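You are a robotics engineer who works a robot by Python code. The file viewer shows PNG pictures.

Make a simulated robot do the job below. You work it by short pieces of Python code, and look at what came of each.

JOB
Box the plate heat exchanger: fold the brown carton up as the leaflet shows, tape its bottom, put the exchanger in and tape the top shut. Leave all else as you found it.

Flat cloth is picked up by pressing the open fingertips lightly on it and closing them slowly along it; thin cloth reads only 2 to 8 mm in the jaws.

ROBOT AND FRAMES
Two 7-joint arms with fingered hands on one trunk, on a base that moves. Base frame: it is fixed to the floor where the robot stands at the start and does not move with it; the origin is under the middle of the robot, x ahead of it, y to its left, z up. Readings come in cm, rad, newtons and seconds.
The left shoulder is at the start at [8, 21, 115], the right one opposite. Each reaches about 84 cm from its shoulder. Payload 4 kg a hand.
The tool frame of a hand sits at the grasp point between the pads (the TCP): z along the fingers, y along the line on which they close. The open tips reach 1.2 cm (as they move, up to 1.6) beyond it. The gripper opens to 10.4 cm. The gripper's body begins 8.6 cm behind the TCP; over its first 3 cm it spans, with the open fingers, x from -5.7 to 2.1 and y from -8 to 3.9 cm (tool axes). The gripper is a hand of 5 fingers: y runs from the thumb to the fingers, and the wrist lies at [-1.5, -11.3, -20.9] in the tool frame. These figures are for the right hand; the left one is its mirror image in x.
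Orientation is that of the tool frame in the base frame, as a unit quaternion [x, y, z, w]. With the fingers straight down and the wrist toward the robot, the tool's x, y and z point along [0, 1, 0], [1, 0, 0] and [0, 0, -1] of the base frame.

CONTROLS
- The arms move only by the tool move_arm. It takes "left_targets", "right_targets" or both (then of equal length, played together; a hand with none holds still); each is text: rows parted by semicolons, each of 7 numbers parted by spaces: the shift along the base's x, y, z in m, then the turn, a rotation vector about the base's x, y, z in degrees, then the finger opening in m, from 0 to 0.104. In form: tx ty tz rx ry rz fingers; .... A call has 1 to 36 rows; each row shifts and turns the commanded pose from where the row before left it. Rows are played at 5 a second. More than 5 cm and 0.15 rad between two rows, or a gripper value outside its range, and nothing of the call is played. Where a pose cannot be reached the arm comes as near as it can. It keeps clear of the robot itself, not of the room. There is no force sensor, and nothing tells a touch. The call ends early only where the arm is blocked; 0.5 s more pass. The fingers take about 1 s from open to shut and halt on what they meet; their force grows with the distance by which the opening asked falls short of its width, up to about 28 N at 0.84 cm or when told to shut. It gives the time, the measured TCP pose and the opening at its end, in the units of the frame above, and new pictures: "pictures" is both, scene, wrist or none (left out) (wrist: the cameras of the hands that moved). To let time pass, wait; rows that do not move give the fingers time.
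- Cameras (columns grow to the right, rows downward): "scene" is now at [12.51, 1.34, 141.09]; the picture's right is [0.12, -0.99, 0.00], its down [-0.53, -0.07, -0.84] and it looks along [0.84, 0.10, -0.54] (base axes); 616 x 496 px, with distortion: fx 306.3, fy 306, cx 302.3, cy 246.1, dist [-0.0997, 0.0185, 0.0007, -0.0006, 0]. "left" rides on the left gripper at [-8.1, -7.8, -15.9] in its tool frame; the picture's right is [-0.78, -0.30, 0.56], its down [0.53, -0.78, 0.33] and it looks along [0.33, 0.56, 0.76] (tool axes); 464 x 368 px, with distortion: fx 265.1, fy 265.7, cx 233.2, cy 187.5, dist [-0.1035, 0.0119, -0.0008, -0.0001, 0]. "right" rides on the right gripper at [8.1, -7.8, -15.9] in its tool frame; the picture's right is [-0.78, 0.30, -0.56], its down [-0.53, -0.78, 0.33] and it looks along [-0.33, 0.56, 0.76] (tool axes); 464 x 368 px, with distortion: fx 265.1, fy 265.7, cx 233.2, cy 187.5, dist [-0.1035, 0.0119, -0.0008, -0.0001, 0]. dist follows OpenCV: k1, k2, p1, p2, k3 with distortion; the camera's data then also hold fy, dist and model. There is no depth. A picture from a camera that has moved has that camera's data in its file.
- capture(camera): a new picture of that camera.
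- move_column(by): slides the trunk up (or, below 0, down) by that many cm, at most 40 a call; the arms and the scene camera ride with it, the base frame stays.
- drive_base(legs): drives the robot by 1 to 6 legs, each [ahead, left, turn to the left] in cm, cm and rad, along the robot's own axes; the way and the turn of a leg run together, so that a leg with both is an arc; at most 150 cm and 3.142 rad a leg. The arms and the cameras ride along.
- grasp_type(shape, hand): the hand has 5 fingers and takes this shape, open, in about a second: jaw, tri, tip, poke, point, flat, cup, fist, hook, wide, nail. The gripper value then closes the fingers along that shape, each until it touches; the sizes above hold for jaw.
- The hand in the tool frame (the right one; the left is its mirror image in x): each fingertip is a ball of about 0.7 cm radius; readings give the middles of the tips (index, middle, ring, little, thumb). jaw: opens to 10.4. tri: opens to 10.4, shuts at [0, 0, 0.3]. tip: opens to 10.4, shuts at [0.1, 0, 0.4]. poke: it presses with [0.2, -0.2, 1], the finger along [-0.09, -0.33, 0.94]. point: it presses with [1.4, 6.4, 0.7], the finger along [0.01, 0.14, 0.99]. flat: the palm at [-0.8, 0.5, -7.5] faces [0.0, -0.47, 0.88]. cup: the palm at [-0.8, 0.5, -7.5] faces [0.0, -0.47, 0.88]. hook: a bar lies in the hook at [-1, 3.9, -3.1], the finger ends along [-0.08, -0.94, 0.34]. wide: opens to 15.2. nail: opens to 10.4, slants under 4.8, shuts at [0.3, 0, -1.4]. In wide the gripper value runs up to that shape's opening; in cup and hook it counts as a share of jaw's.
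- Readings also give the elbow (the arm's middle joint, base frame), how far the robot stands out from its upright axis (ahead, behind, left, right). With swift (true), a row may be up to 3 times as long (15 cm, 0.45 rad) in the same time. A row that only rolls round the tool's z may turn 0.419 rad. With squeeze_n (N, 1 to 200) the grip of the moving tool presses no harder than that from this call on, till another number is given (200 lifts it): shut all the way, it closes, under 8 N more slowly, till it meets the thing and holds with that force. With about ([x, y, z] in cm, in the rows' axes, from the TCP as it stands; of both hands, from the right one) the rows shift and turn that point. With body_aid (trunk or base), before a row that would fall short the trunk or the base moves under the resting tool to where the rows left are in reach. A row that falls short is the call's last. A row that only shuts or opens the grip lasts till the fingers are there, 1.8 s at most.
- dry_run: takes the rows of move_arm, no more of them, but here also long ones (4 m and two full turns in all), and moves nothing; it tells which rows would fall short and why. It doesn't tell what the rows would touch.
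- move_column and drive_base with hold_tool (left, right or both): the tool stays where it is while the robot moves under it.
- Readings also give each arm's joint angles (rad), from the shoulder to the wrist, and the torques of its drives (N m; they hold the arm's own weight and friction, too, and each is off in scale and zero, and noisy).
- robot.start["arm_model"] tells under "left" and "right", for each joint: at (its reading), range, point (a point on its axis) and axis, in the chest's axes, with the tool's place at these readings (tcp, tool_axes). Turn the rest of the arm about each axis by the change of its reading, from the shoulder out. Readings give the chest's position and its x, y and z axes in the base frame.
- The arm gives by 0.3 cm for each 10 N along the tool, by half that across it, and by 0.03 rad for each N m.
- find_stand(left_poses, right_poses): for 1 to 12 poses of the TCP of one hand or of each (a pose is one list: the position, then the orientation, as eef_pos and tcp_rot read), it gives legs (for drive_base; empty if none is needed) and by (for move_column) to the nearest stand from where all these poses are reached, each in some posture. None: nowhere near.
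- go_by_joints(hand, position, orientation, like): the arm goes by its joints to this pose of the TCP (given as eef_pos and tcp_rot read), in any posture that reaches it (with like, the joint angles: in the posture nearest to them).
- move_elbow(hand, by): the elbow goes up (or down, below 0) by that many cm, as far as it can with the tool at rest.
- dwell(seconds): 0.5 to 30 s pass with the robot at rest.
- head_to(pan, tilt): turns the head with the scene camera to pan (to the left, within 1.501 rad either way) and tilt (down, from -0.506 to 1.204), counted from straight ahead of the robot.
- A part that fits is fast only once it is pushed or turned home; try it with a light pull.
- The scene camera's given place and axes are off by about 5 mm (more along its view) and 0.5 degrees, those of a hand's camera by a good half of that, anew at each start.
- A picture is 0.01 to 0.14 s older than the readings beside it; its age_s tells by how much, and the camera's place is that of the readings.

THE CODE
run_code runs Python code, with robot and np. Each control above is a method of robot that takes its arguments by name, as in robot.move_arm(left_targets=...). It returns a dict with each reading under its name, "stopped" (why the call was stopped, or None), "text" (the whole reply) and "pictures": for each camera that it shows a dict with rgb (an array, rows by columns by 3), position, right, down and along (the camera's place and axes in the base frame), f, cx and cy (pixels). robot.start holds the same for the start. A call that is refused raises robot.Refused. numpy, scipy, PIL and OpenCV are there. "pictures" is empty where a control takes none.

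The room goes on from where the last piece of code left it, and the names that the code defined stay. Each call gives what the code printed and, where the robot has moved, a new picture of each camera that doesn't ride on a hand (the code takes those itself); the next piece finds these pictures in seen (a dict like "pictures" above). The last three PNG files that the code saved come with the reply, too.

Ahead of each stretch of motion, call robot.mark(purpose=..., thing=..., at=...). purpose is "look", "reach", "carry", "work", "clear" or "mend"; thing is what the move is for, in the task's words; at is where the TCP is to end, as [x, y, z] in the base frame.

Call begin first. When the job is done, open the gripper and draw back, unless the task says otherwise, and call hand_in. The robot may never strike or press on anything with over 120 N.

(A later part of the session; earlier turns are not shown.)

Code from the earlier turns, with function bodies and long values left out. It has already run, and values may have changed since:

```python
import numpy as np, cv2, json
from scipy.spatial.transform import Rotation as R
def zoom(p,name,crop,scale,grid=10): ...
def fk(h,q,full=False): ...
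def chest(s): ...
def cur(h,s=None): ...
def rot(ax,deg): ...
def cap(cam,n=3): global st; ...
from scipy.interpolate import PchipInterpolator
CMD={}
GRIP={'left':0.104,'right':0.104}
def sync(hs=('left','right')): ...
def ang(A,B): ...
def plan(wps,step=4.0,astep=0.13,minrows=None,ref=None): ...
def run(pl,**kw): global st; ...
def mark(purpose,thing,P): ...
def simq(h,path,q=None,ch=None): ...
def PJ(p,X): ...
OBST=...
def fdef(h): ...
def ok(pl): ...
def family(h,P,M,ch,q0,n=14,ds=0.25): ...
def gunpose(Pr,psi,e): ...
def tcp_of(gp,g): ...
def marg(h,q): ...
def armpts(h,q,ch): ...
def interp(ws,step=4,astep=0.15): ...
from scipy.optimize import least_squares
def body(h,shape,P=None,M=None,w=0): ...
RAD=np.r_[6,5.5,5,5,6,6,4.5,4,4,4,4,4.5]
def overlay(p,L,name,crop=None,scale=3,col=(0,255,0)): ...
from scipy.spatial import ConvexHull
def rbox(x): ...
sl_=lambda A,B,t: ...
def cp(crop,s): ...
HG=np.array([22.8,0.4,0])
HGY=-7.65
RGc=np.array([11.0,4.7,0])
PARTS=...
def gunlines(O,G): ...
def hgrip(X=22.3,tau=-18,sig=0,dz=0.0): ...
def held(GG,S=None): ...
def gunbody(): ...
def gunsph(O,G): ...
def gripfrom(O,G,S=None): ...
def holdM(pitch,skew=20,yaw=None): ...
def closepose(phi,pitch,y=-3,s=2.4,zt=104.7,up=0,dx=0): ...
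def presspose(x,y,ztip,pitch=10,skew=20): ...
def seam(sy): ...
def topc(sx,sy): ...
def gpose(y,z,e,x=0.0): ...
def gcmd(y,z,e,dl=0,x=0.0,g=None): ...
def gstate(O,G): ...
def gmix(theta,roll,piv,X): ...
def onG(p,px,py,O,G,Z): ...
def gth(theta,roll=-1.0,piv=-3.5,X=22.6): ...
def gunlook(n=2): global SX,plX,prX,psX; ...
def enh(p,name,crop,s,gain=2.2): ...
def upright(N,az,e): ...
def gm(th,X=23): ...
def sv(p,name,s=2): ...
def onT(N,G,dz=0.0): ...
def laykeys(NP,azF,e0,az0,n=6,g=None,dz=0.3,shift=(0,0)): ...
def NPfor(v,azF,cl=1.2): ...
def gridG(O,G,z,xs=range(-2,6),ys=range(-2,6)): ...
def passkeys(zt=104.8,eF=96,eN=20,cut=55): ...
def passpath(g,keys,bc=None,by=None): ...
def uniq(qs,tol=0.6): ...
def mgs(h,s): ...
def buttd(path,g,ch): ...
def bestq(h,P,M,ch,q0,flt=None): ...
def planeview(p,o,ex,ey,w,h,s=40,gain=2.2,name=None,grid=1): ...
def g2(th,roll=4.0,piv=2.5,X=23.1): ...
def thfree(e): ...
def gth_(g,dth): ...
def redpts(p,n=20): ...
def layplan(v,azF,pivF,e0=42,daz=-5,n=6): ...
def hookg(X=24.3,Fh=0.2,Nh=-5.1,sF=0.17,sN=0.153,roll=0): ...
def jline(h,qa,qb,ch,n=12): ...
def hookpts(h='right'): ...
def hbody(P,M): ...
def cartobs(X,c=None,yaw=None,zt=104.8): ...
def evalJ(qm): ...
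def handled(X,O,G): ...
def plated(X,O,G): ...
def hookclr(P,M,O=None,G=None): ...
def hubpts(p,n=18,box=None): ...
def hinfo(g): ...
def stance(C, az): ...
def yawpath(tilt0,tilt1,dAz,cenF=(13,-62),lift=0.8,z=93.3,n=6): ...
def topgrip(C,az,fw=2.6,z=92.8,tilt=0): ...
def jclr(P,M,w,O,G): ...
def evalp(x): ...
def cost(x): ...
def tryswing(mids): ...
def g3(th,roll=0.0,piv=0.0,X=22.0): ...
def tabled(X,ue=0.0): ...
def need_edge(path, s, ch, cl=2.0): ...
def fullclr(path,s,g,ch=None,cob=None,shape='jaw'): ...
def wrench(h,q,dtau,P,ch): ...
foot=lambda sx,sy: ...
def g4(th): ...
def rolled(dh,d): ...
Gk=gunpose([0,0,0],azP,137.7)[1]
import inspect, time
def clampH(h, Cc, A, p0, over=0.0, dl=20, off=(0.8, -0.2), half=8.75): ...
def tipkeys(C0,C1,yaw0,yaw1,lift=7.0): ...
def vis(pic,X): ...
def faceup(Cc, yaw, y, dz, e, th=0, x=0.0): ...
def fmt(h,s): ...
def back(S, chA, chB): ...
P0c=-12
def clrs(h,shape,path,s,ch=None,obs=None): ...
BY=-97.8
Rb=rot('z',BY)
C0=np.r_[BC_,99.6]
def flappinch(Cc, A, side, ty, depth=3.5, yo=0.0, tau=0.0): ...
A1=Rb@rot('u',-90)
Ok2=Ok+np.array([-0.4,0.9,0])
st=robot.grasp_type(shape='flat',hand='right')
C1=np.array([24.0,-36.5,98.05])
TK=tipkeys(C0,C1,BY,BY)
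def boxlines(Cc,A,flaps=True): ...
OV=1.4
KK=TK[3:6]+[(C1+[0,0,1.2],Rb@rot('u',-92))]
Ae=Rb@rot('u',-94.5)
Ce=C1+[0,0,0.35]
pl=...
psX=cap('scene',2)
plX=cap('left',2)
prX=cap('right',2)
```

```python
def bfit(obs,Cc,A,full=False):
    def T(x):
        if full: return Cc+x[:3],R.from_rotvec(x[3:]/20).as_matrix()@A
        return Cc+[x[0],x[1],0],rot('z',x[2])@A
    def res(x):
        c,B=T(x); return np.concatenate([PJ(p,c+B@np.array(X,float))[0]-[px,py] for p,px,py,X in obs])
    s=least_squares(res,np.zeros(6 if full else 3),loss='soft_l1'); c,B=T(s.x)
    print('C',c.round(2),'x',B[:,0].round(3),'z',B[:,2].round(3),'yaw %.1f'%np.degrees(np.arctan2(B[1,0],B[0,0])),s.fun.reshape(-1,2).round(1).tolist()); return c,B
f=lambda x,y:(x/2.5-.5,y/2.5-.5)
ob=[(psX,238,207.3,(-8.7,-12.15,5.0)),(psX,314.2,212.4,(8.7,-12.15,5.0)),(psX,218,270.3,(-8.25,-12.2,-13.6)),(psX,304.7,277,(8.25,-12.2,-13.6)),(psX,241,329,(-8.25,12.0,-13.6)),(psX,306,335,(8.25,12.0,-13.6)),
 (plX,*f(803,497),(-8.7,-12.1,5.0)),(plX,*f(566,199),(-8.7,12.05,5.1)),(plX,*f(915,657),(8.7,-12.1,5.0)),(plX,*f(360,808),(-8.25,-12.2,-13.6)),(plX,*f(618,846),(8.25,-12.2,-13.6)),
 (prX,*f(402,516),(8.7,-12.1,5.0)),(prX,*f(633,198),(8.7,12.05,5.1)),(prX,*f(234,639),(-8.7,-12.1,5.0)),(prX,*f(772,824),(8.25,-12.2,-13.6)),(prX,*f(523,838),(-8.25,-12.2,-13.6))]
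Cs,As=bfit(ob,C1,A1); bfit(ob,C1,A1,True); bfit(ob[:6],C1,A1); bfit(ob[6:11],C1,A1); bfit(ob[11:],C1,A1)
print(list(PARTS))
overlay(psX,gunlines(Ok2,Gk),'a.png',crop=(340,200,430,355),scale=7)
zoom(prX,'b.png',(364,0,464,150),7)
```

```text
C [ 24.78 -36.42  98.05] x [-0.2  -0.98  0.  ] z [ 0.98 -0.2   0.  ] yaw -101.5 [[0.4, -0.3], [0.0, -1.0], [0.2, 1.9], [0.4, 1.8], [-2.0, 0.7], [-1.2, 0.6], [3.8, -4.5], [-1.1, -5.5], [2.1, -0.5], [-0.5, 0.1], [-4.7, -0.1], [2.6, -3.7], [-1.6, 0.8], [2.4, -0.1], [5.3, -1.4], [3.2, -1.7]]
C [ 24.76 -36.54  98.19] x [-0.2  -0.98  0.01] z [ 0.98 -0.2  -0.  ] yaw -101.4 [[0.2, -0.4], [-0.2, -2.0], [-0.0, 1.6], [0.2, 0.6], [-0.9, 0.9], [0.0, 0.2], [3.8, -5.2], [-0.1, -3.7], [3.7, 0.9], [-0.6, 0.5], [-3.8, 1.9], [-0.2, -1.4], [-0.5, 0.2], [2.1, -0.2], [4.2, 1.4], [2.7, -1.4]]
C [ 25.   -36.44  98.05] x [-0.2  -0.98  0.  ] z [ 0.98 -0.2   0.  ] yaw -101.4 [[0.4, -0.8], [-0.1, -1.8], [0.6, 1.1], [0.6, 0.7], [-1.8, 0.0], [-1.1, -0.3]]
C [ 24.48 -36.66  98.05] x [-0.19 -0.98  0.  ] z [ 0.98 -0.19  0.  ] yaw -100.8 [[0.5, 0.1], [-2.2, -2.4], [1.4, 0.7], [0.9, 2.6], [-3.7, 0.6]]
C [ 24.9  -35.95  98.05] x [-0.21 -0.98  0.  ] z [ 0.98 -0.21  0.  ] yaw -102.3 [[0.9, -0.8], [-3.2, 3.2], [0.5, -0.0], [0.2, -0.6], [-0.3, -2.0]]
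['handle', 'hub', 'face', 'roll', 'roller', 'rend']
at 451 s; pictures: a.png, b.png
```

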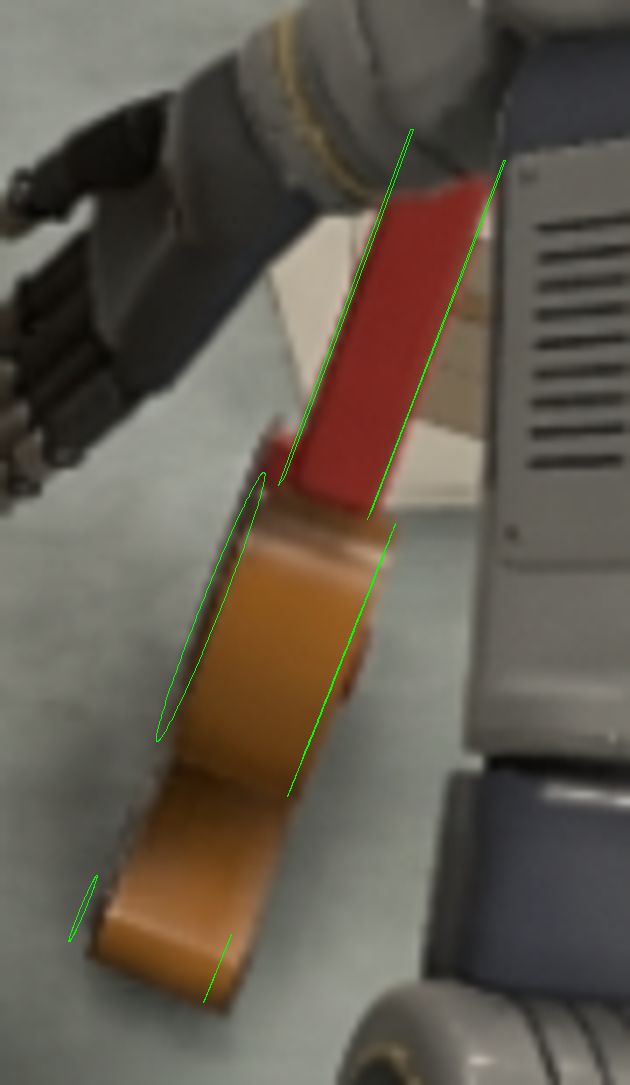

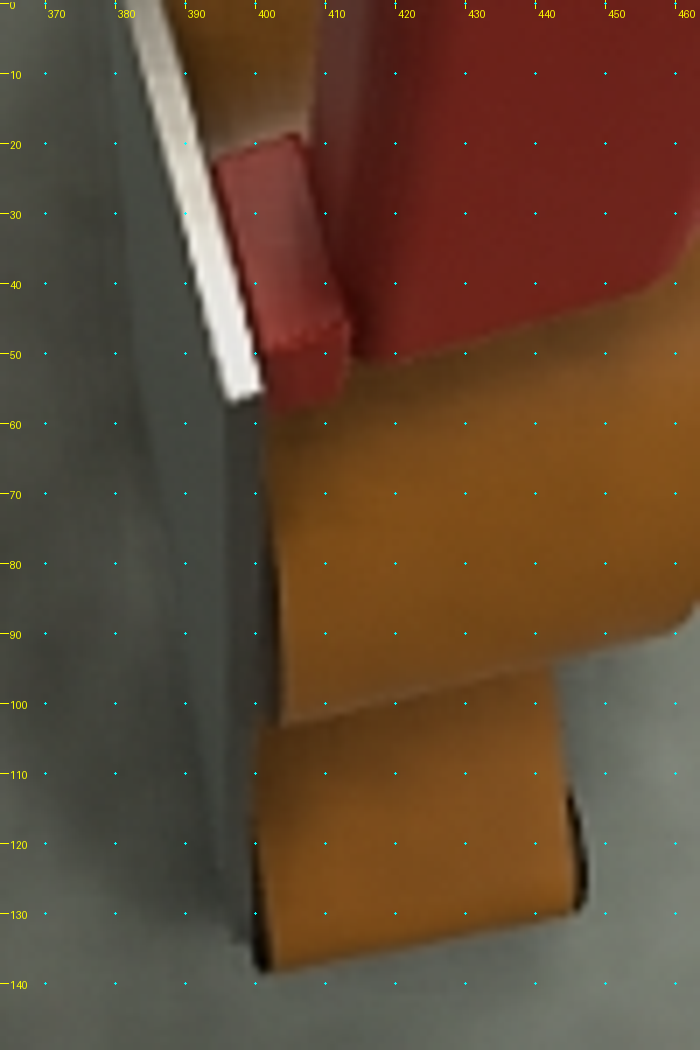

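```python
def sfit(obs,C,az,pts=()):
    def res(x):
        O,G=stance(x[:2],x[2]); r=[]
        for p,part,c_ in obs:
            H=ConvexHull(PJ(p,O+PARTS[part]@G.T)); r+=list((np.array(c_)@H.equations[:,:2].T+H.equations[:,2]).max(1))
        for p,px,py,X in pts: r+=list(PJ(p,O+G@np.array(X,float))[0]-[px,py])
        return np.array(r)
    s=least_squares(res,[C[0],C[1],az],loss='soft_l1'); print(s.x.round(2),s.fun.round(1)); return s.x[:2],s.x[2]
c_=cp((340,200),7)
ob=[(psX,'handle',[c_(386,215),c_(300,470),c_(495,190),c_(380,500)]),(psX,'roller',[c_(90,945),c_(240,980),c_(150,985),c_(210,1010)]),
    (prX,'roller',[(399.5,130),(403,138.3),(420,135),(445,130),(447.5,123)]),(prX,'handle',[(408.5,10),(416,51),(440,45)])]
Cg,azg=sfit(ob,(Ok2+Gk@RGc)[:2],-33); sfit(ob[:2],Cg,azg); sfit(ob[2:],Cg,azg)
Ok,Gk=stance(Cg,azg); GSK=gunsph(Ok,Gk); print(Ok,Ok+Gk@(HG+rot('z',HGY)@[6.5,0,0]))
Cs=np.array([24.8,-36.4,98.05]); As=rot('z',-101.5)@rot('u',-90)
def standobs(X,Cc=None,A=None):
    Cc=Cs if Cc is None else Cc; A=As if A is None else A
    L=(X-Cc)@A; d=np.abs(L-[0,0,-4.0])-[8.8,12.2,9.7]
    return np.linalg.norm(np.maximum(d,0),axis=1)+np.minimum(d.max(1),0)
def shellobs(X,Cc=None,A=None):
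    # the open carton as thin plates
    Cc=Cs if Cc is None else Cc; A=As if A is None else A; L=(X-Cc)@A; out=[]
    for c,hf in (((-8.6,0,-4.2),(0.2,12.1,9.4)),((8.6,0,-4.2),(0.2,12.1,9.4)),((0,-12.05,-4.2),(8.7,0.2,9.4)),((0,12.05,-4.2),(8.7,0.2,9.4)),((0,0,5.1),(8.7,12.1,0.5))):
        d=np.abs(L-c)-hf; out.append(np.linalg.norm(np.maximum(d,0),axis=1)+np.minimum(d.max(1),0))
    return np.min(out,0)
ch=chest(st); qL=np.array(st['left_joint angles']); qR=np.array(st['right_joint angles'])
S1=flappinch(Cs,As,-1,-1); Spre=(S1[0]-S1[1][:,2]*7,S1[1])
for x,el in family('left',*Spre,ch,np.array([0,0,-0.8,1.5,1.5,1.3,0.3]),n=8,ds=0.25): 
    J=jline('left',qL,x,ch,14); B=[np.r_[body('left','jaw',p,m,0.05),np.c_[armpts('left',q,ch),RAD]] for p,m,q in J]
    print(x.round(2),el.round(0),'box %.1f table %.1f exch %.1f'%(min((standobs(b[:,:3])-b[:,3]).min() for b in B),min((OBST['table'](b[:,:3])-b[:,3]).min() for b in B),min((OBST['exch'](b[:,:3])-b[:,3]).min() for b in B)),'rot',round(np.degrees(sum(ang(a[1],b[1]) for a,b in zip(J[:-1],J[1:])))),'len',round(sum(np.linalg.norm(a[0]-b[0]) for a,b in zip(J[:-1],J[1:]))))
print(np.degrees(ang(cur('left')[1],Spre[1])))
```

```text
[ 17.63 -61.91 -31.62] [-2.1 -2.2  0.6 -0.3 -0.2  0.7  1.8  1.8  0.3 -0.   0.1  0.1  0.1  1.  -0.1 -0.3]
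[ 17.11 -61.85 -32.1 ] [-0.9 -1.2 -0.7 -1.3  0.2  0.2  0.   0. ]
[ 17.66 -61.88 -31.49] [ 0.2  0.   0.2  0.2  0.2  0.1 -0.2 -0. ]
[  8.01 -55.98  87.35] [ 26.16 -67.16 107.38]
[-1.44 -0.26  0.4   1.48  1.64  1.46  0.33] [-28.  -7. 104.] box -5.4 table 4.1 exch 8.8 rot 161 len 74
[-1.25 -0.24  0.26  1.48  1.58  1.41  0.33] [-30.  -8. 104.] box -6.4 table 5.0 exch 8.8 rot 157 len 69
[-1.05 -0.23  0.12  1.48  1.53  1.36  0.33] [-31.  -9. 104.] box -7.6 table 5.4 exch 8.8 rot 153 len 65
[-0.86 -0.23 -0.02  1.48  1.48  1.32  0.33] [-32. -10. 104.] box -8.9 table 5.7 exch 8.8 rot 149 len 60
[-0.66 -0.23 -0.16  1.48  1.43  1.27  0.33] [-33. -10. 104.] box -9.5 table 6.0 exch 8.8 rot 146 len 56
[-0.47 -0.25 -0.3   1.48  1.38  1.22  0.34] [-34. -12. 104.] box -9.7 table 6.1 exch 8.8 rot 142 len 52
[-0.27 -0.26 -0.43  1.48  1.31  1.17  0.36] [-35. -13. 104.] box -10.5 table 6.1 exch 8.8 rot 138 len 47
[-0.08 -0.29 -0.55  1.48  1.24  1.12  0.37] [-36. -14. 105.] box -9.0 table 6.0 exch 8.8 rot 134 len 43
[ 0.11 -0.33 -0.65  1.48  1.15  1.05  0.4 ] [-38. -16. 105.] box -9.8 table 5.7 exch 8.8 rot 130 len 40
[ 0.29 -0.38 -0.73  1.48  1.04  0.98  0.45] [-39. -19. 106.] box -9.6 table 4.8 exch 8.8 rot 126 len 38
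[ 0.46 -0.45 -0.78  1.48  0.9   0.9   0.51] [-40. -21. 106.] box -8.4 table 3.3 exch 8.2 rot 123 len 36
[ 0.6  -0.51 -0.81  1.48  0.75  0.83  0.59] [-40. -24. 107.] box -6.5 table 1.4 exch 6.5 rot 119 len 36
[ 0.72 -0.58 -0.81  1.48  0.58  0.78  0.69] [-40. -27. 108.] box -4.7 table -0.5 exch 4.6 rot 116 len 37
[ 0.83 -0.64 -0.8   1.48  0.4   0.74  0.81] [-40. -29. 110.] box -3.3 table -1.9 exch 2.6 rot 114 len 39
[ 0.92 -0.7  -0.78  1.48  0.21  0.71  0.93] [-39. -32. 111.] box -2.0 table -3.0 exch 0.3 rot 112 len 41
[ 1.01 -0.76 -0.76  1.48  0.03  0.7   1.06] [-39. -34. 112.] box -1.3 table -2.7 exch -1.7 rot 112 len 44
[ 1.09 -0.82 -0.73  1.48 -0.16  0.71  1.18] [-38. -36. 113.] box -0.4 table -3.0 exch -3.8 rot 112 len 48
108.61845243557313
at 451 s; pictures: none, as the robot has not moved
```

```python
def jspline(h,qs,ch,n=24):
    qs=np.array(qs); d=np.r_[0,np.cumsum(np.linalg.norm(np.diff(qs,axis=0),axis=1))]; f=PchipInterpolator(d,qs); out=[]
    for t in np.linspace(0,d[-1],n+1):
        q=f(t); P,M=fk(h,q); out.append((ch[0]+ch[1]@P,ch[1]@M,q))
    return out
def evalJ2(h,J,shape,obs,w=0.05):
    B=np.concatenate([np.r_[body(h,shape,p,m,w),np.c_[armpts(h,q,ch),RAD][4:]] for p,m,q in J])
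    return [(f(B[:,:3])-B[:,3]).min() for f in obs],np.degrees(sum(ang(a[1],b[1]) for a,b in zip(J[:-1],J[1:]))),sum(np.linalg.norm(a[0]-b[0]) for a,b in zip(J[:-1],J[1:]))
Spre=(S1[0]-S1[1][:,2]*9+[0,1.0,0.5],S1[1])
fam=family('left',*Spre,ch,np.array([0.1,-0.33,-0.65,1.48,1.15,1.05,0.4]),n=4,ds=0.25)
from scipy.optimize import minimize
OB=[standobs,OBST['table'],OBST['exch']]
best=None; t0=time.time()
for qf,_ in fam[2:8:2]:
    def cost_(qm):
        J=jspline('left',[qL,qm,qf],ch,14); c,r_,l=evalJ2('left',J[1:],'flat',OB)
        return r_*0.3+l+30*max(0,2.5-c[0])+30*max(0,4-c[1])+30*max(0,4-c[2])+100*max(0,0.2-marg('left',qm))
    s=minimize(cost_,np.array([0.7,0.1,-0.8,1.7,1.3,-0.4,1.0]),method='Nelder-Mead',options=dict(maxfev=350,initial_simplex=np.array([0.7,0.1,-0.8,1.7,1.3,-0.4,1.0])+np.r_[np.zeros((1,7)),np.eye(7)*0.35]))
    J=jspline('left',[qL,s.x,qf],ch,24); print(qf.round(2),s.x.round(2),round(s.fun,1),evalJ2('left',J[1:],'flat',OB),time.time()-t0)
    if best is None or s.fun<best[0]: best=(s.fun,s.x,qf)
```

```text
[-0.31 -0.35 -0.37  1.55  1.28  1.16  0.37] [ 0.83  0.22 -0.77  1.57  0.9  -0.99  1.25] 55.8 ([np.float64(2.431668810187425), np.float64(3.9942237279508133), np.float64(3.9966243607038816)], np.float64(115.40826703842363), np.float64(24.673239238603934)) 9.346269607543945
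[ 0.07 -0.42 -0.56  1.55  1.09  1.01  0.44] [ 0.9   0.13 -0.85  1.61  0.9  -0.8   1.06] 56.9 ([np.float64(2.637829713483943), np.float64(4.0072990986241335), np.float64(4.36224362801138)], np.float64(116.36295175062513), np.float64(25.44939362737295)) 17.486767530441284
[ 0.4  -0.53 -0.67  1.55  0.83  0.86  0.57] [ 0.96  0.03 -0.92  1.6   0.95 -0.31  0.75] 59.3 ([np.float64(4.338856061363285), np.float64(6.403639551064688), np.float64(3.994132789833616)], np.float64(118.21191101764417), np.float64(27.0292361651929)) 26.18709683418274
at 451 s; pictures: none, as the robot has not moved
```

```python
qm=np.array([0.9,0.13,-0.85,1.61,0.9,-0.8,1.06]); qf=fam[4][0]; print(qf)
J=jspline('left',[qL,qm,qf],ch,18)
Pc,Mc=cur('left'); sync()
# blend out the small offset between the arm model and the measured pose
dP=Pc-J[0][0]; dR=R.from_matrix(Mc@J[0][1].T).as_rotvec(); print(dP,np.degrees(dR))
pathL=[(p+dP*(1-t),R.from_rotvec(dR*(1-t)).as_matrix()@m,0.104) for (p,m,q),t in zip(J[1:],np.linspace(0,1,19)[1:])]
print(max(ang(a[1],b[1]) for a,b in zip([(Pc,Mc)]+pathL[:-1],pathL)))
GR=tcp_of((Ok,Gk),hgrip(22.1,-18)); print(GR[0])
upR=(GR[0]-GR[1][:,2]*7+[0,0,11],GR[1]); SR=cur('right')
pr=plan({'right':[(SR[0]+[-3,-6,8],sl_(SR[1],upR[1],0.35)),(SR[0]*0.3+upR[0]*0.7+[0,0,7],sl_(SR[1],upR[1],0.75)),upR]},step=4.5,astep=0.14,minrows=[6,6,6])
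pl={'left':pathL,'right':pr['right']}; print(len(pl['left']),len(pl['right']))
OBS={'box':standobs,'leaf':OBST['leaflet'],'exch':OBST['exch'],'table':OBST['table']}
sL=simq('left',pl['left']); sR=simq('right',pl['right']); print(fmt('left',sL),sL[-1][0],fmt('right',sR),sR[-1][0])
o=clrs('left','flat',pl['left'],sL,obs=OBS); o=clrs('right','flat',pl['right'],sR,obs=OBS); print(np.round(o['gun'],1))
clrs('left','jaw',[pl['left'][-1]],sL[-1:],obs=OBS); clrs('right','jaw',[pl['right'][-1]],sR[-1:],obs=OBS); print(ok(pl))
```

```text
[ 0.07 -0.42 -0.56  1.55  1.09  1.01  0.44]
[ 0.12  0.18 -0.26] [ 0.02  0.11 -0.04]
0.1431852375834882
[ 22.21 -64.73 101.87]
18 18
e0.0 m[0.6, 0.7, 1.4, 1.0, 1.4, 0.5, 1.5] [ 0.31 -0.49 -0.65  1.55  0.91  0.91  0.52] e0.0 m[1.6, 1.3, 2.0, 0.7, 1.7, 0.1, 1.2] [ 0.28  0.13  0.56  1.73  1.19 -1.26  1.09]
left {'box': (2.5, 12), 'leaf': (47.0, 0), 'exch': (4.2, 2), 'table': (3.8, 3), 'gun': (27.6, 15)}
right {'box': (4.8, 0), 'leaf': (10.8, 17), 'exch': (36.7, 0), 'table': (14.7, 0), 'gun': (0.9, 11)}
[9.  9.7 9.9 9.5 8.8 7.8 6.6 5.1 3.6 2.3 1.2 0.9 1.2 1.7 2.5 3.5 4.5 5.7]
left {'box': (4.6, 0), 'leaf': (45.1, 0), 'exch': (7.2, 0), 'table': (6.8, 0), 'gun': (26.2, 0)}
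right {'box': (23.2, 0), 'leaf': (14.1, 0), 'exch': (52.5, 0), 'table': (16.1, 0), 'gun': (3.4, 0)}
dry [18, 18] every row is in reach
left fingertips at the last pose, as now bent (base frame): [[61.5, 26.4, 99.8], [62.0, 27.5, 97.5], [61.8, 26.4, 95.4], [60.8, 24.2, 93.1], [60.0, 22.2, 102.7]]
right fingertips at the last pose, as now bent (base frame): [[98.3, -26.8, 105.4], [98.0, -25.5, 103.2], [95.9, -24.9, 102.1], [92.7, -24.8, 101.5], [96.0, -29.4, 109.5]]
True
at 451 s; pictures: scene
```

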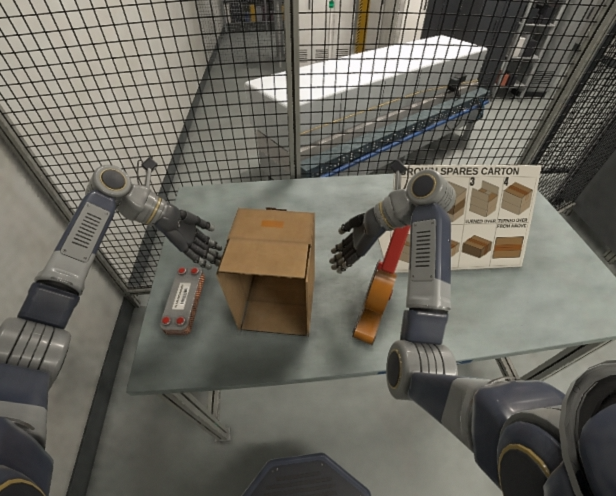

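```python
upR=(GR[0]-GR[1][:,2]*8.5+[-0.5,0,10],GR[1])
pr=plan({'right':[(SR[0]+[-4,-6,9],sl_(SR[1],upR[1],0.4)),(SR[0]*0.3+upR[0]*0.7+[-3,0,9],sl_(SR[1],upR[1],0.8)),upR]},step=4.5,astep=0.14,minrows=[6,6,6])
pl={'left':pathL,'right':pr['right']}
sR=simq('right',pl['right']); print(fmt('right',sR)); o=clrs('right','flat',pl['right'],sR,obs=OBS); print(np.round(o['gun'],1))
if min(o['gun'])>3 and len(pl['right'])==18:
    mark('reach','brown carton and tape gun',S1[0])
    if run(pl):
        st=robot.grasp_type(shape='jaw',hand='left'); st=robot.grasp_type(shape='jaw',hand='right'); GRIP['left']=GRIP['right']=0.104
        psX=cap('scene',2); plX=cap('left',2); prX=cap('right',2)
        overlay(plX,boxlines(Cs,As),'b.png',scale=2.5); overlay(prX,boxlines(Cs,As)+gunlines(Ok,Gk),'c.png',scale=2.5)
```

```text
e0.0 m[1.6, 1.3, 2.0, 0.5, 1.6, 0.1, 1.1]
right {'box': (4.7, 0), 'leaf': (11.3, 17), 'exch': (36.7, 0), 'table': (13.6, 17), 'gun': (4.6, 10)}
[ 9.2 10.1 10.2  9.9  9.3  8.5  7.5  6.4  5.3  4.8  4.6  4.7  4.8  5.   5.3  5.9  6.6  7.4]
Traceback (most recent call last):
  File "code312", line 7, in <module>
    if run(pl):
       ~~~^^^^
  File "code13", line 68, in run
    st=robot.move_arm(**a,**kw)
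Refused: row 1 steps farther than a row can; nothing moved
at 451 s; pictures: scene
```

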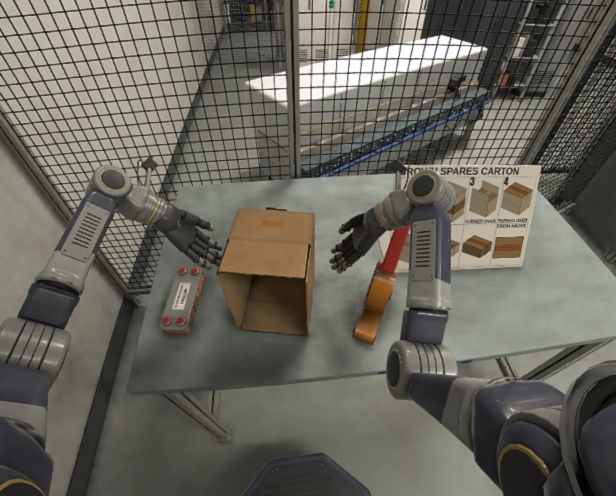

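```python
for h in pl:
    pp=[CMD[h]]+[x[:2] for x in pl[h]]
    print(h,np.round([np.linalg.norm(a[0]-b[0]) for a,b in zip(pp[:-1],pp[1:])],1),np.round([ang(a[1],b[1]) for a,b in zip(pp[:-1],pp[1:])],2))
```

```text
left [5.2 3.5 2.  0.9 0.5 0.7 0.7 0.5 0.3 0.1 0.3 0.7 1.2 1.7 2.2 2.6 3.  3.3] [0.1  0.11 0.13 0.14 0.14 0.14 0.13 0.11 0.11 0.11 0.11 0.11 0.11 0.11 0.11 0.11 0.12 0.12]
right [2.4 2.4 2.2 1.9 1.7 1.5 1.7 2.  2.2 2.2 2.  1.7 1.5 1.7 2.  2.2 2.4 2.5] [0.07 0.07 0.07 0.07 0.07 0.07 0.07 0.07 0.07 0.07 0.07 0.07 0.03 0.03 0.03 0.03 0.03 0.03]
at 451 s; pictures: none, as the robot has not moved
```

```python
def jrows(h,qs,g,step=4.0,astep=0.135,n=None,ch=None):
    ch=ch or chest(st); J=jspline(h,qs,ch,120); Pc,Mc=CMD[h]
    dP=Pc-J[0][0]; dR=R.from_matrix(Mc@J[0][1].T).as_rotvec()
    c=np.r_[0,np.cumsum([max(np.linalg.norm(a[0]-b[0])/step,ang(a[1],b[1])/astep,np.abs(a[2]-b[2]).max()/0.2) for a,b in zip(J[:-1],J[1:])])]
    n=n or int(np.ceil(c[-1])); idx=[int(np.argmin(np.abs(c-t))) for t in np.linspace(0,c[-1],n+1)[1:]]
    gs=np.linspace(GRIP[h],g,n+1)[1:]
    return [(J[i][0]+dP*(1-i/120),R.from_rotvec(dR*(1-i/120)).as_matrix()@J[i][1],float(gg)) for i,gg in zip(idx,gs)]
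pl['left']=jrows('left',[qL,qm,qf],0.104,n=18)
pp=[CMD['left']]+[x[:2] for x in pl['left']]; mx=max(np.linalg.norm(a[0]-b[0]) for a,b in zip(pp[:-1],pp[1:])); ma=max(ang(a[1],b[1]) for a,b in zip(pp[:-1],pp[1:])); print(mx,ma)
sL=simq('left',pl['left']); print(fmt('left',sL),sL[-1][0])
if mx<4.9 and ma<0.149 and sL[-1][0][5]>0.5:
    mark('reach','brown carton and tape gun',S1[0])
    if run(pl):
        st=robot.grasp_type(shape='jaw',hand='left'); st=robot.grasp_type(shape='jaw',hand='right'); GRIP['left']=GRIP['right']=0.104
        psX=cap('scene',2); plX=cap('left',2); prX=cap('right',2)
        overlay(plX,boxlines(Cs,As),'b.png',scale=2.5); overlay(prX,boxlines(Cs,As)+gunlines(Ok,Gk),'c.png',scale=2.5)
```

```text
4.040789880640989 0.14121590967438546
e0.0 m[0.6, 0.7, 1.4, 1.0, 1.4, 0.5, 1.5] [ 0.28 -0.48 -0.64  1.55  0.94  0.92  0.51]
left tcp [  7.71 -23.11  98.59] err [-0.08  0.05  0.04] rot [-0.08  0.02 -0.17] w 9.58 elbow [-42.01 -21.8  107.89] q [0.403, -0.532, -0.667, 1.559, 0.819, 0.852, 0.574]
right tcp [ 16.03 -70.7  109.88] err [-0.    0.03  0.02] rot [0.05 0.27 0.16] w 9.58 elbow [-23.83 -57.54 102.74] q [0.311, 0.11, 0.595, 1.702, 1.229, -1.3, 1.028]
at 460 s; pictures: scene, b.png, c.png
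```

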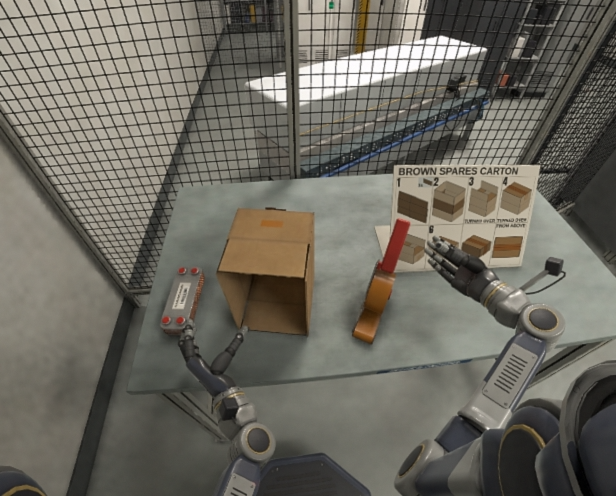

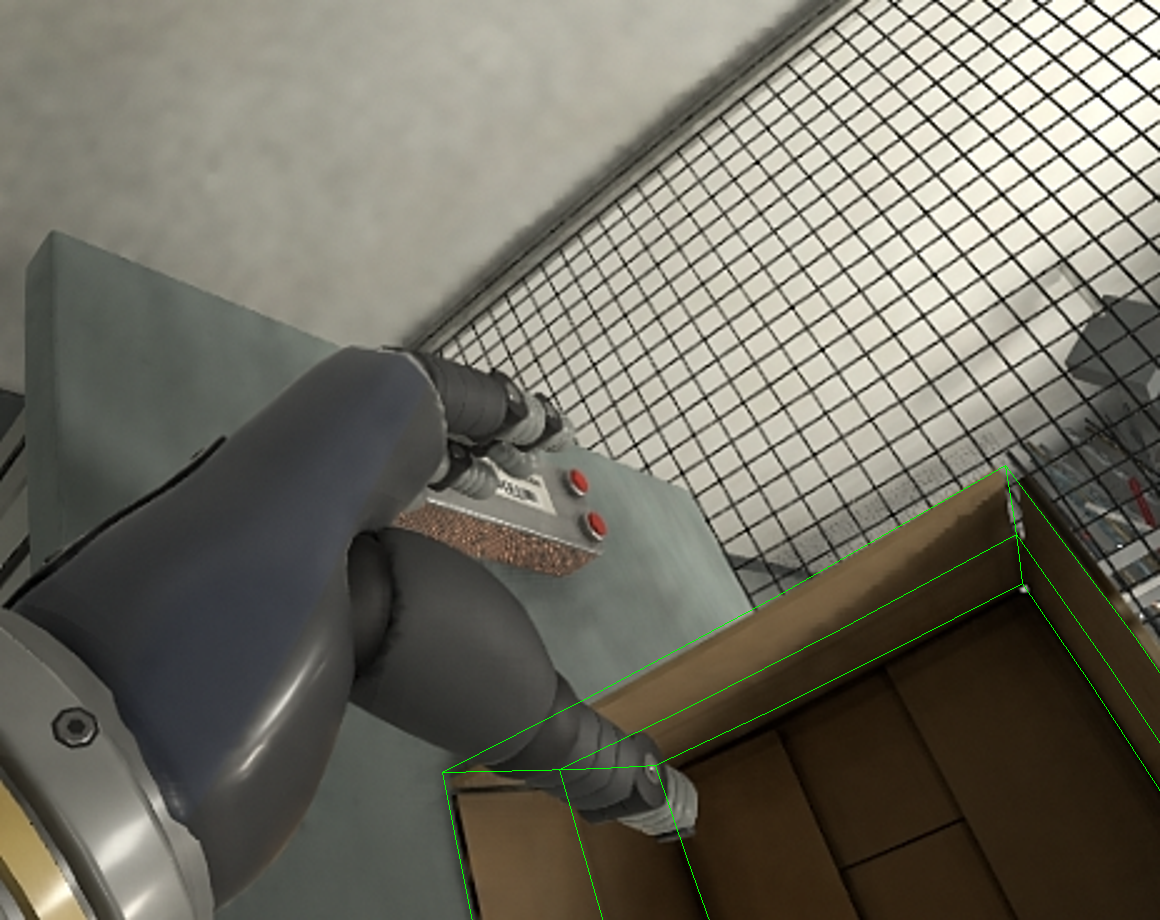

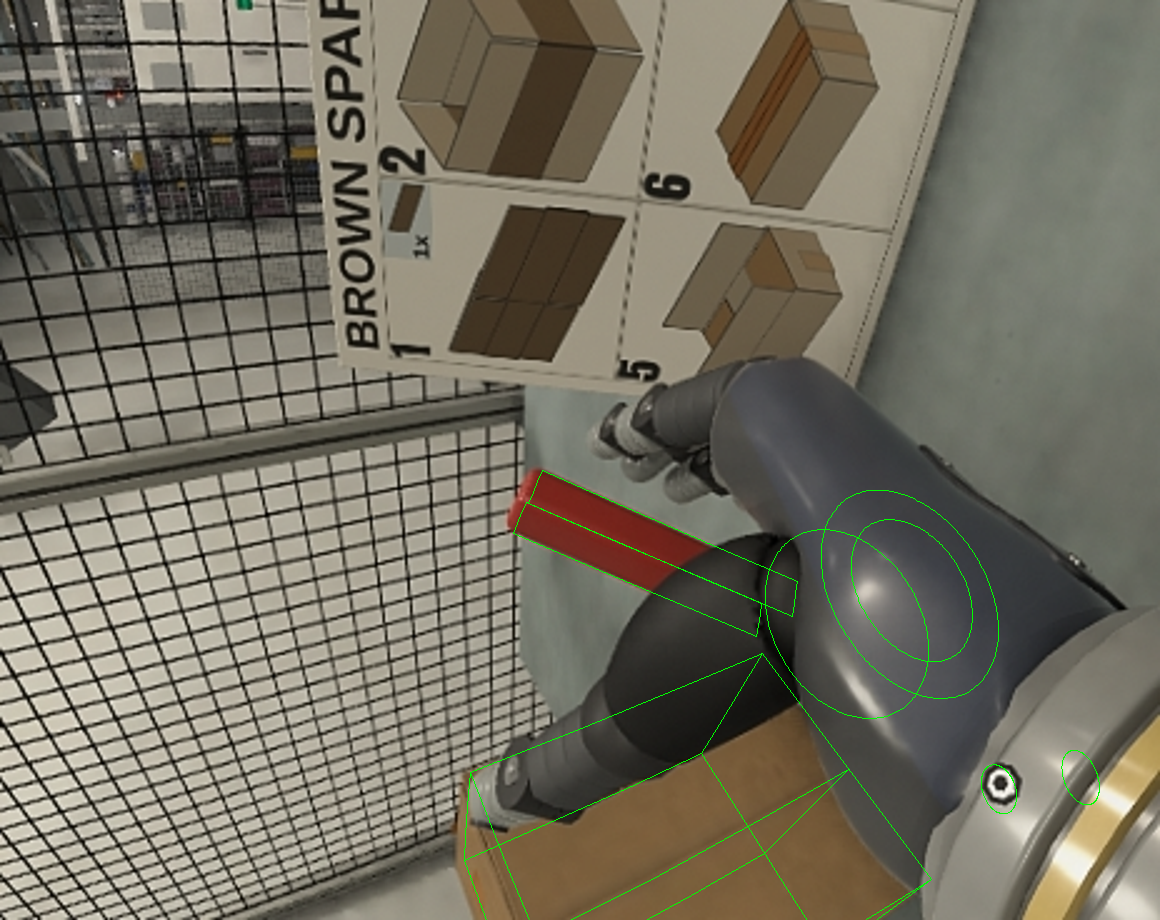

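```python
S1=flappinch(Cs,As,-1,-1,depth=4.0)
wL=[(S1[0]-S1[1][:,2]*6,S1[1],0.055),(S1[0],S1[1],0.03)]
wR=[(GR[0]-GR[1][:,2]*5,GR[1],0.06),(GR[0],GR[1],0.045)]
pl=plan({'left':wL,'right':wR},step=[3,1.5])
sL=simq('left',pl['left']); sR=simq('right',pl['right']); print(fmt('left',sL),fmt('right',sR))
OBS2=dict(OBS,box=shellobs)
o1=clrs('left','jaw',pl['left'],sL,obs=OBS2); o2=clrs('right','jaw',pl['right'],sR,obs=OBS2); print([jclr(p,m,g,Ok,Gk)[:3] for p,m,g in pl['right']]); print(np.round(o1['box'],1))
if min(o1['box'])>0.5 and min(min(jclr(p,m,g,Ok,Gk)[:3]) for p,m,g in pl['right'])>0.2:
    if run(pl,squeeze_n=200):
        pl=plan({'left':[S1+(0.0,)],'right':[GR+(0.0,)]},minrows=4); run(pl)
        gunlook(); overlay(prX,gunlines(Ok,Gk),'b.png',scale=2); overlay(psX,gunlines(Ok,Gk)+boxlines(Cs,As),'a.png',crop=(170,170,520,420),scale=3.3)
```

```text
e0.0 m[1.0, 0.7, 1.2, 1.0, 1.7, 1.1, 2.4] e0.0 m[1.6, 1.2, 2.0, 1.0, 1.5, 0.8, 2.1]
left {'box': (1.2, 7), 'leaf': (41.9, 7), 'exch': (7.3, 0), 'table': (6.1, 7), 'gun': (21.6, 7)}
right {'box': (17.7, 7), 'leaf': (9.0, 7), 'exch': (49.2, 7), 'table': (6.7, 3), 'gun': (0.1, 6)}
[[4.2, 9.1, 5.9], [3.7, 7.7, 4.0], [3.4, 6.6, 2.7], [2.8, 5.6, 1.7], [2.2, 4.6, 0.7], [1.4, 3.4, -0.1], [1.0, 2.3, -0.0], [1.1, 1.4, 0.3]]
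[5.7 4.9 3.9 2.9 2.1 1.7 1.5 1.2]
at 460 s; pictures: none, as the robot has not moved
```

```python
wR=[(GR[0]-GR[1][:,2]*4.5+Gk[:,0]*2.2,GR[1],0.06),(GR[0],GR[1],0.04)]
pl=plan({'left':wL,'right':wR},step=[3,1.5])
jc=[jclr(p,m,g,Ok,Gk)[:3] for p,m,g in pl['right']]; print(jc)
if min(min(j) for j in jc)>0.2:
    if run(pl,squeeze_n=200):
        pl=plan({'left':[S1+(0.0,)],'right':[GR+(0.0,)]},minrows=4); run(pl)
        gunlook(); overlay(prX,gunlines(Ok,Gk),'b.png',scale=2); overlay(psX,gunlines(Ok,Gk)+boxlines(Cs,As),'a.png',crop=(170,170,520,420),scale=3.3)
```

```text
[[4.0, 9.3, 6.4], [3.4, 7.9, 4.7], [3.2, 6.6, 3.4], [2.7, 5.6, 2.5], [1.7, 4.7, 1.9], [1.0, 3.7, 1.4], [0.8, 2.6, 0.8], [0.9, 1.4, 0.3]]
left tcp [ 17.13 -26.17  97.95] err [ 0.02 -0.11 -0.1 ] rot [-0.08  0.02 -0.34] w 2.86 elbow [-32.08 -20.03 103.87] q [0.888, -0.209, -1.314, 1.323, 1.14, 0.941, 0.367]
right tcp [ 22.03 -64.71 101.94] err [-0.18  0.01  0.07] rot [-0.02  0.22  0.23] w 4.11 elbow [-25.   -57.09 102.4 ] q [0.138, 0.089, 0.48, 1.45, 1.309, -0.941, 0.831]
left tcp [ 17.17 -26.16  97.92] err [ 0.06 -0.1  -0.13] rot [ 0.05  0.16 -0.26] w 0.74 elbow [-32.08 -20.03 103.87] q [0.887, -0.208, -1.314, 1.323, 1.138, 0.941, 0.367]
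right tcp [ 22.1  -64.77 101.89] err [-0.11 -0.04  0.02] rot [-0.28  0.27  0.37] w 2.05 elbow [-25.   -57.09 102.4 ] q [0.138, 0.089, 0.48, 1.45, 1.309, -0.942, 0.826]
[[0.72, 1.7, 0.35], [-1.24, 1.73, 0.34], [-2.82, 1.67, -0.04], [-4.2, 1.64, -1.24], [0.06, -1.38, 0.1]] [-0.47, 7.9, 0.71, 8.08, 1.54, 0.19, 0.26]
at 467 s; pictures: scene, b.png, a.png
```

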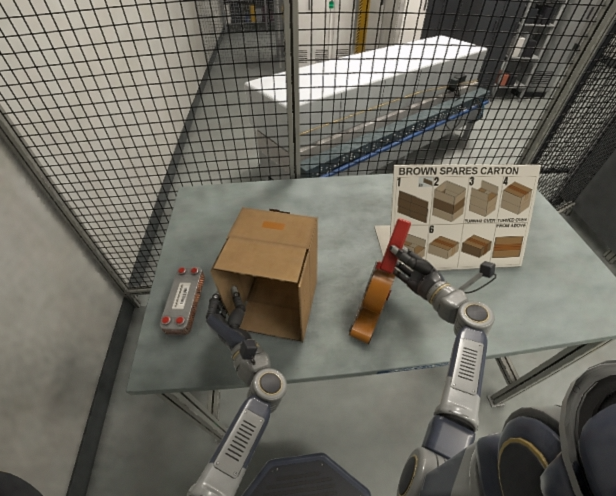

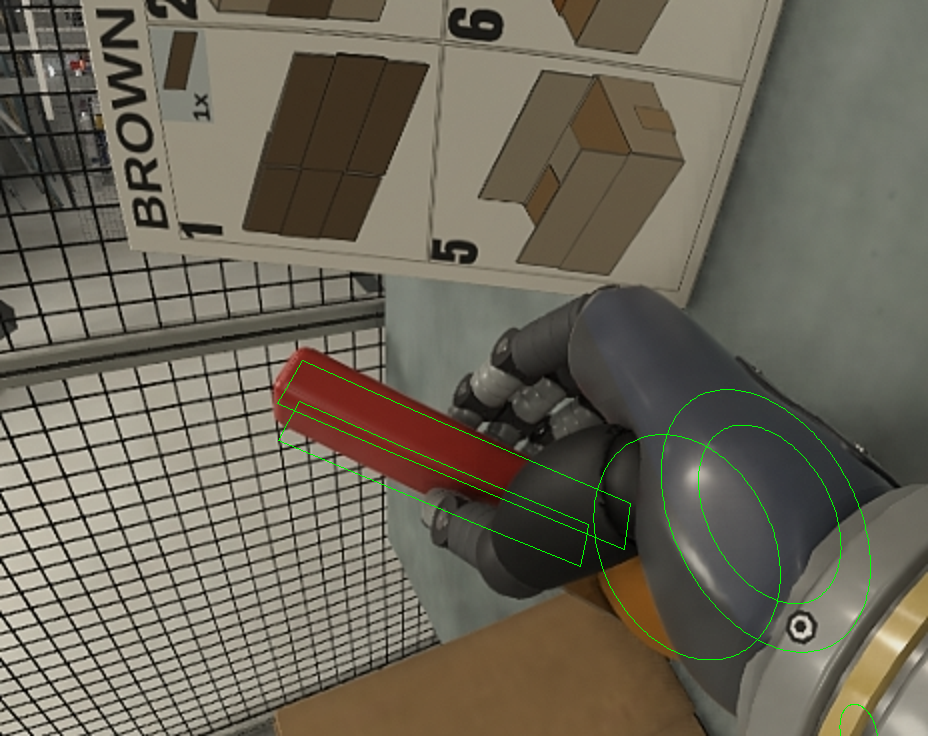

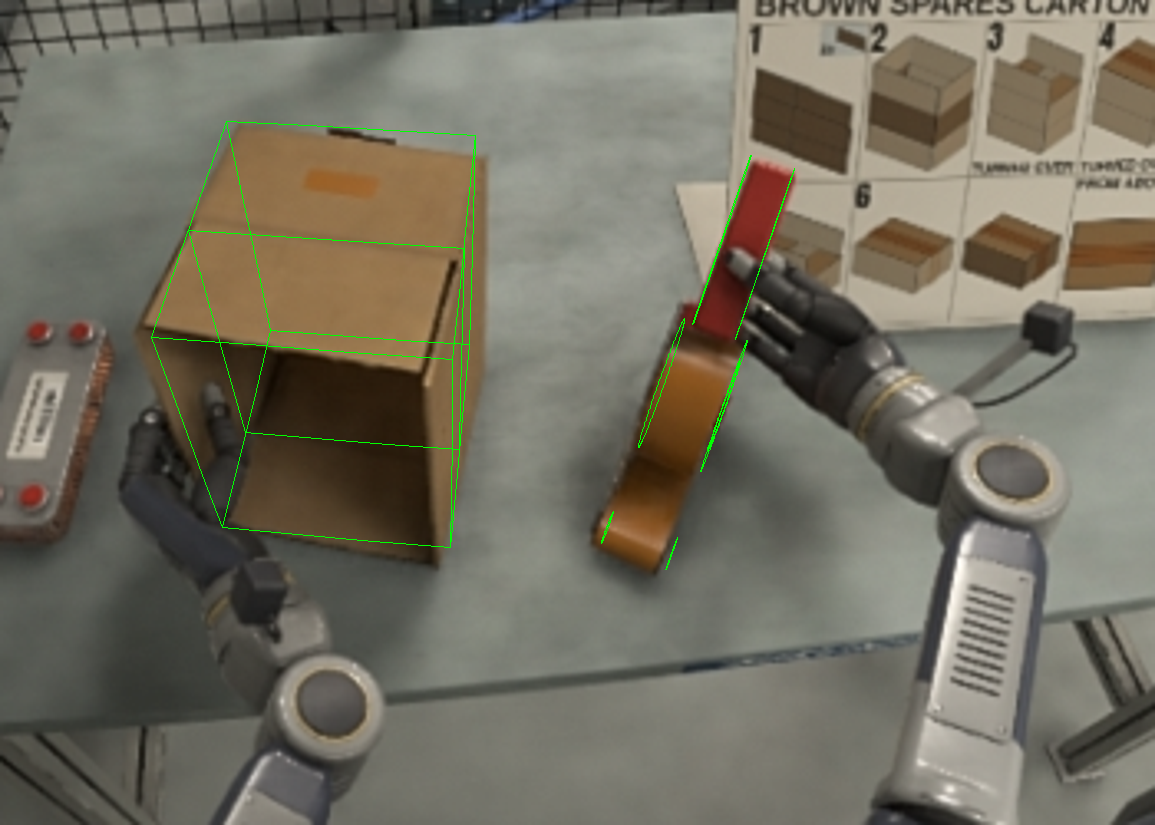

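```python
zoom(psX,'a.png',(200,195,330,350),7); zoom(plX,'b.png',(0,0,464,368),2.5,20); print(st['left_fingertips'])
```

```text
[[-1.12, 0.88, 0.38], [1.13, 0.88, 0.22], [2.67, 0.98, 0.01], [4.28, 0.92, -1.33], [-0.39, -0.27, 0.03]]
at 467 s; pictures: a.png, b.png
```

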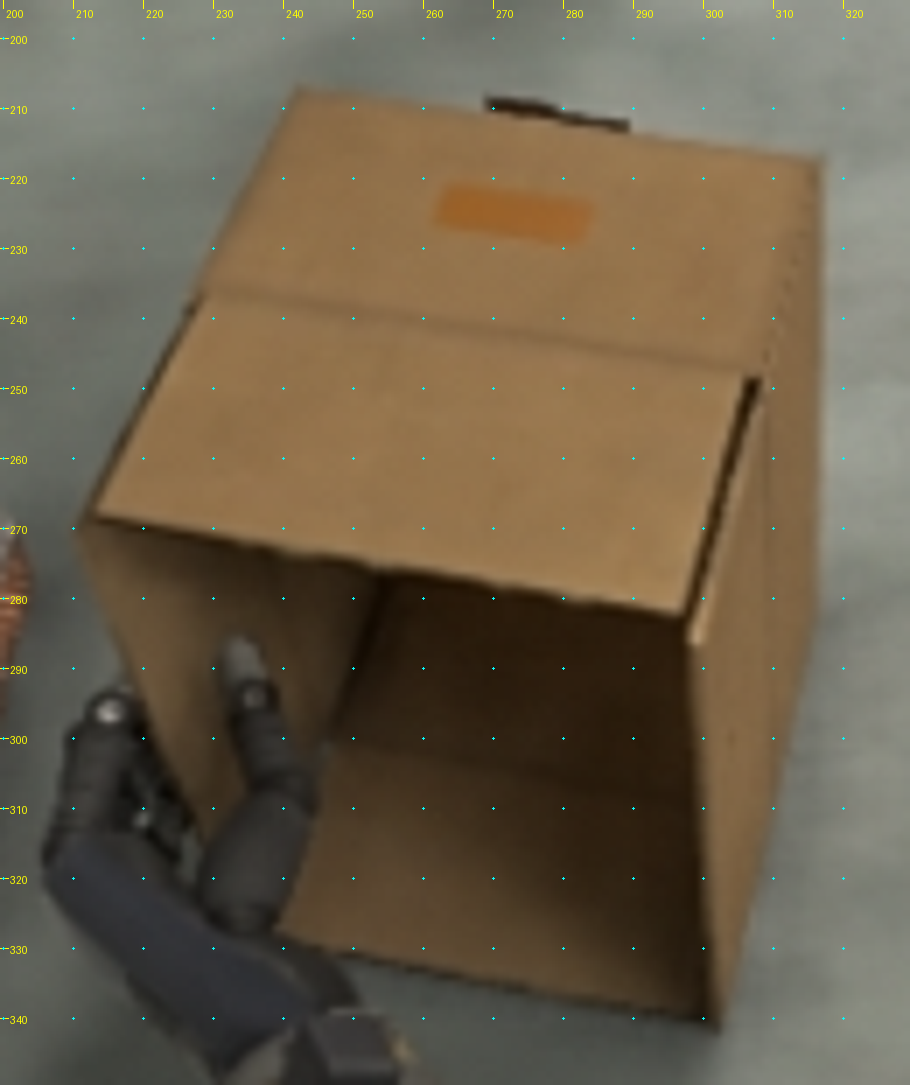

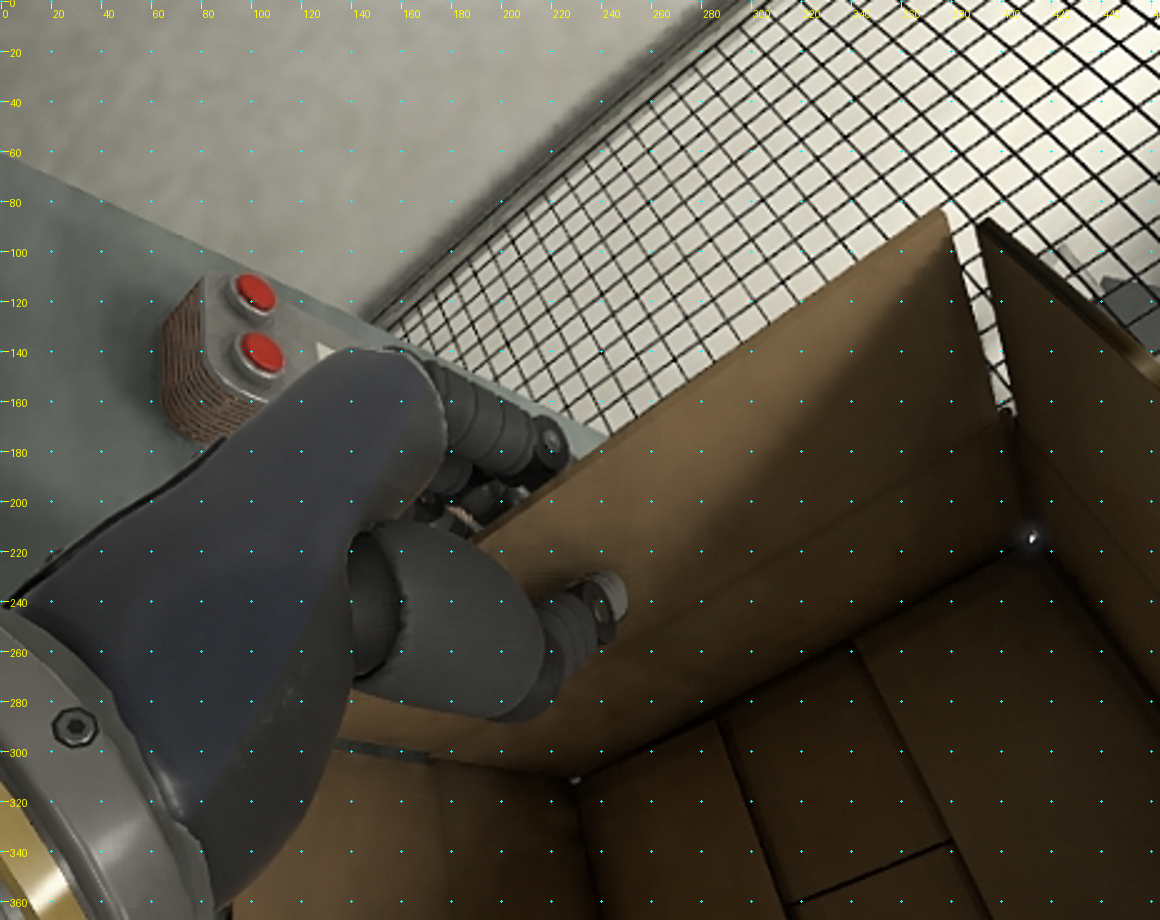

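```python
ob=[(psX,242,206.8,(-8.7,-12.15,5.0)),(psX,317.3,217,(8.7,-12.15,5.0)),(psX,212.5,267.5,(-8.25,-12.2,-13.6)),(psX,297.8,282,(8.25,-12.2,-13.6)),(psX,301,341.5,(8.25,12.0,-13.6)),(psX,307,248.5,(8.4,-12.2,-5.2)),
 (plX,376,83,(-8.6,-11.65,-13.6)),(plX,391,88,(-8.25,-12.05,-13.6)),(plX,412,214.5,(-8.5,-11.9,4.9)),(plX,229.5,311.5,(-8.5,11.9,4.9))]
Cs,As=bfit(ob,Cs,As); bfit(ob,Cs,As,True)
def faceup(y,dz,e,th=0,x=0.0,g=None):
    yaw=np.degrees(np.arctan2(As[1,2],As[0,2])); O,G=gunpose(Cs+As@[x,0,5.05+y]+[0,0,12.15+dz],yaw,e); return tcp_of((O,G),g or g4(th))+(0.0,)
SR=cur('right'); up=(SR[0]+[0,0,6],SR[1],0.0)
mid=tcp_of(gunpose([21,-56,106],-24,105),g4(-4))+(0.0,); mid2=faceup(0.5,5.5,78,-12,x=9)
hov=faceup(-1,3.6,66,-15)
pl=plan({'right':[up,mid,mid2,hov]},step=[2.5,4,4,3],astep=0.11); sR=simq('right',pl['right']); print(len(sR),fmt('right',sR),sR[-1][0])
ths=np.interp(np.arange(len(sR)),[0,3,len(sR)*0.5,len(sR)],[0,0,-8,-17])
for dth in (0,-8):
    Gs=[gunsph(*held(g4(t+dth*(i>4)),p[:2])) for i,(p,t) in enumerate(zip(pl['right'],ths))]
    print([np.round([(f(g[:,:3])-g[:,3]).min() for g in Gs],1) for f in (standobs,OBST['leaflet'],OBST['table'])])
o=clrs('right','jaw',pl['right'],sR,obs=OBS); print(buttd(pl['right'],g4(-15),chest(st)))
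pp=interp([hov[:2],faceup(0.2,1.2,56,2)[:2],faceup(-6,1.2,55,2)[:2]]); s2=simq('right',pp,sR[-1][0]); print(fmt('right',s2),buttd(pp,g4(0),chest(st)),s2[-1][0],s2[-1][2])
```

```text
C [ 23.68 -36.77  98.05] x [-0.29 -0.96  0.  ] z [ 0.96 -0.29  0.  ] yaw -106.9 [[0.3, 0.8], [0.3, -0.2], [1.5, 4.6], [1.7, 3.5], [-0.3, -0.1], [1.3, 2.5], [-2.5, 7.0], [-5.7, 0.7], [0.2, -0.3], [-1.0, -3.4]]
C [ 23.68 -36.87  98.36] x [-0.3  -0.95  0.02] z [ 0.95 -0.31 -0.02] yaw -107.8 [[0.5, -0.5], [-0.0, -2.0], [-0.1, 1.3], [-0.4, 0.1], [-0.1, 0.0], [0.1, -0.2], [1.9, 3.6], [-1.6, -2.9], [0.1, 0.2], [-0.5, -0.2]]
20 e0.0 m[1.5, 1.2, 2.1, 0.9, 1.0, 1.0, 1.9] [-0.34  0.53  0.33  1.56  1.83 -0.88 -0.47]
[array([11.3, 11.4, 11.5, 11.8, 11.6, 11. , 10.2,  9.3,  8.3,  7.4,  6.3,  4.8,  3.4,  2.9,  3.3,  4. ,  4.1,  3.8,  3.2,  2.1]), array([ 8.5,  9.5, 10.5, 10.3, 10.2, 10.2, 10.3, 10.6, 11.1, 11.9, 13.1, 15. , 17.3, 19.8, 22.2, 24.3, 25.9, 27.6, 29.4, 31.3]), array([ 1.2,  3.2,  5.4,  6.4,  8.2, 10.3, 12.6, 14.8, 16.9, 18.7, 20.4, 22.4, 24.3, 26.1, 27.5, 28.3, 28.3, 28.1, 27.5, 26.3])]
[array([11.3, 11.4, 11.5, 11.8, 11.6, 10.5,  9.7,  8.9,  8. ,  7.1,  6. ,  4.6,  3.4,  3. ,  3.2,  3.6,  3.6,  3.2,  2.4,  1.1]), array([ 8.5,  9.5, 10.5, 10.3, 10.2, 12. , 12. , 12.3, 12.7, 13.4, 14.5, 16.2, 18.4, 20.8, 23. , 25. , 26.9, 28.9, 30.9, 32.8]), array([ 1.2,  3.2,  5.4,  6.4,  8.2, 12.3, 14.4, 16.4, 18.3, 19.9, 21.4, 23.1, 24.8, 26.3, 27.4, 27.9, 27.8, 27.4, 26.6, 25.4])]
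right {'box': (10.4, 19), 'leaf': (10.4, 0), 'exch': (44.1, 19), 'table': (9.8, 0), 'gun': (-1.7, 0)}
49.592445118305136
e0.0 m[1.3, 1.3, 2.2, 0.7, 0.9, 1.2, 2.5] 40.65889475940149 [-0.53  0.17  0.33  1.85  1.93 -0.66 -0.53] [-23.29 -56.07 102.72]
at 467 s; pictures: none, as the robot has not moved
```

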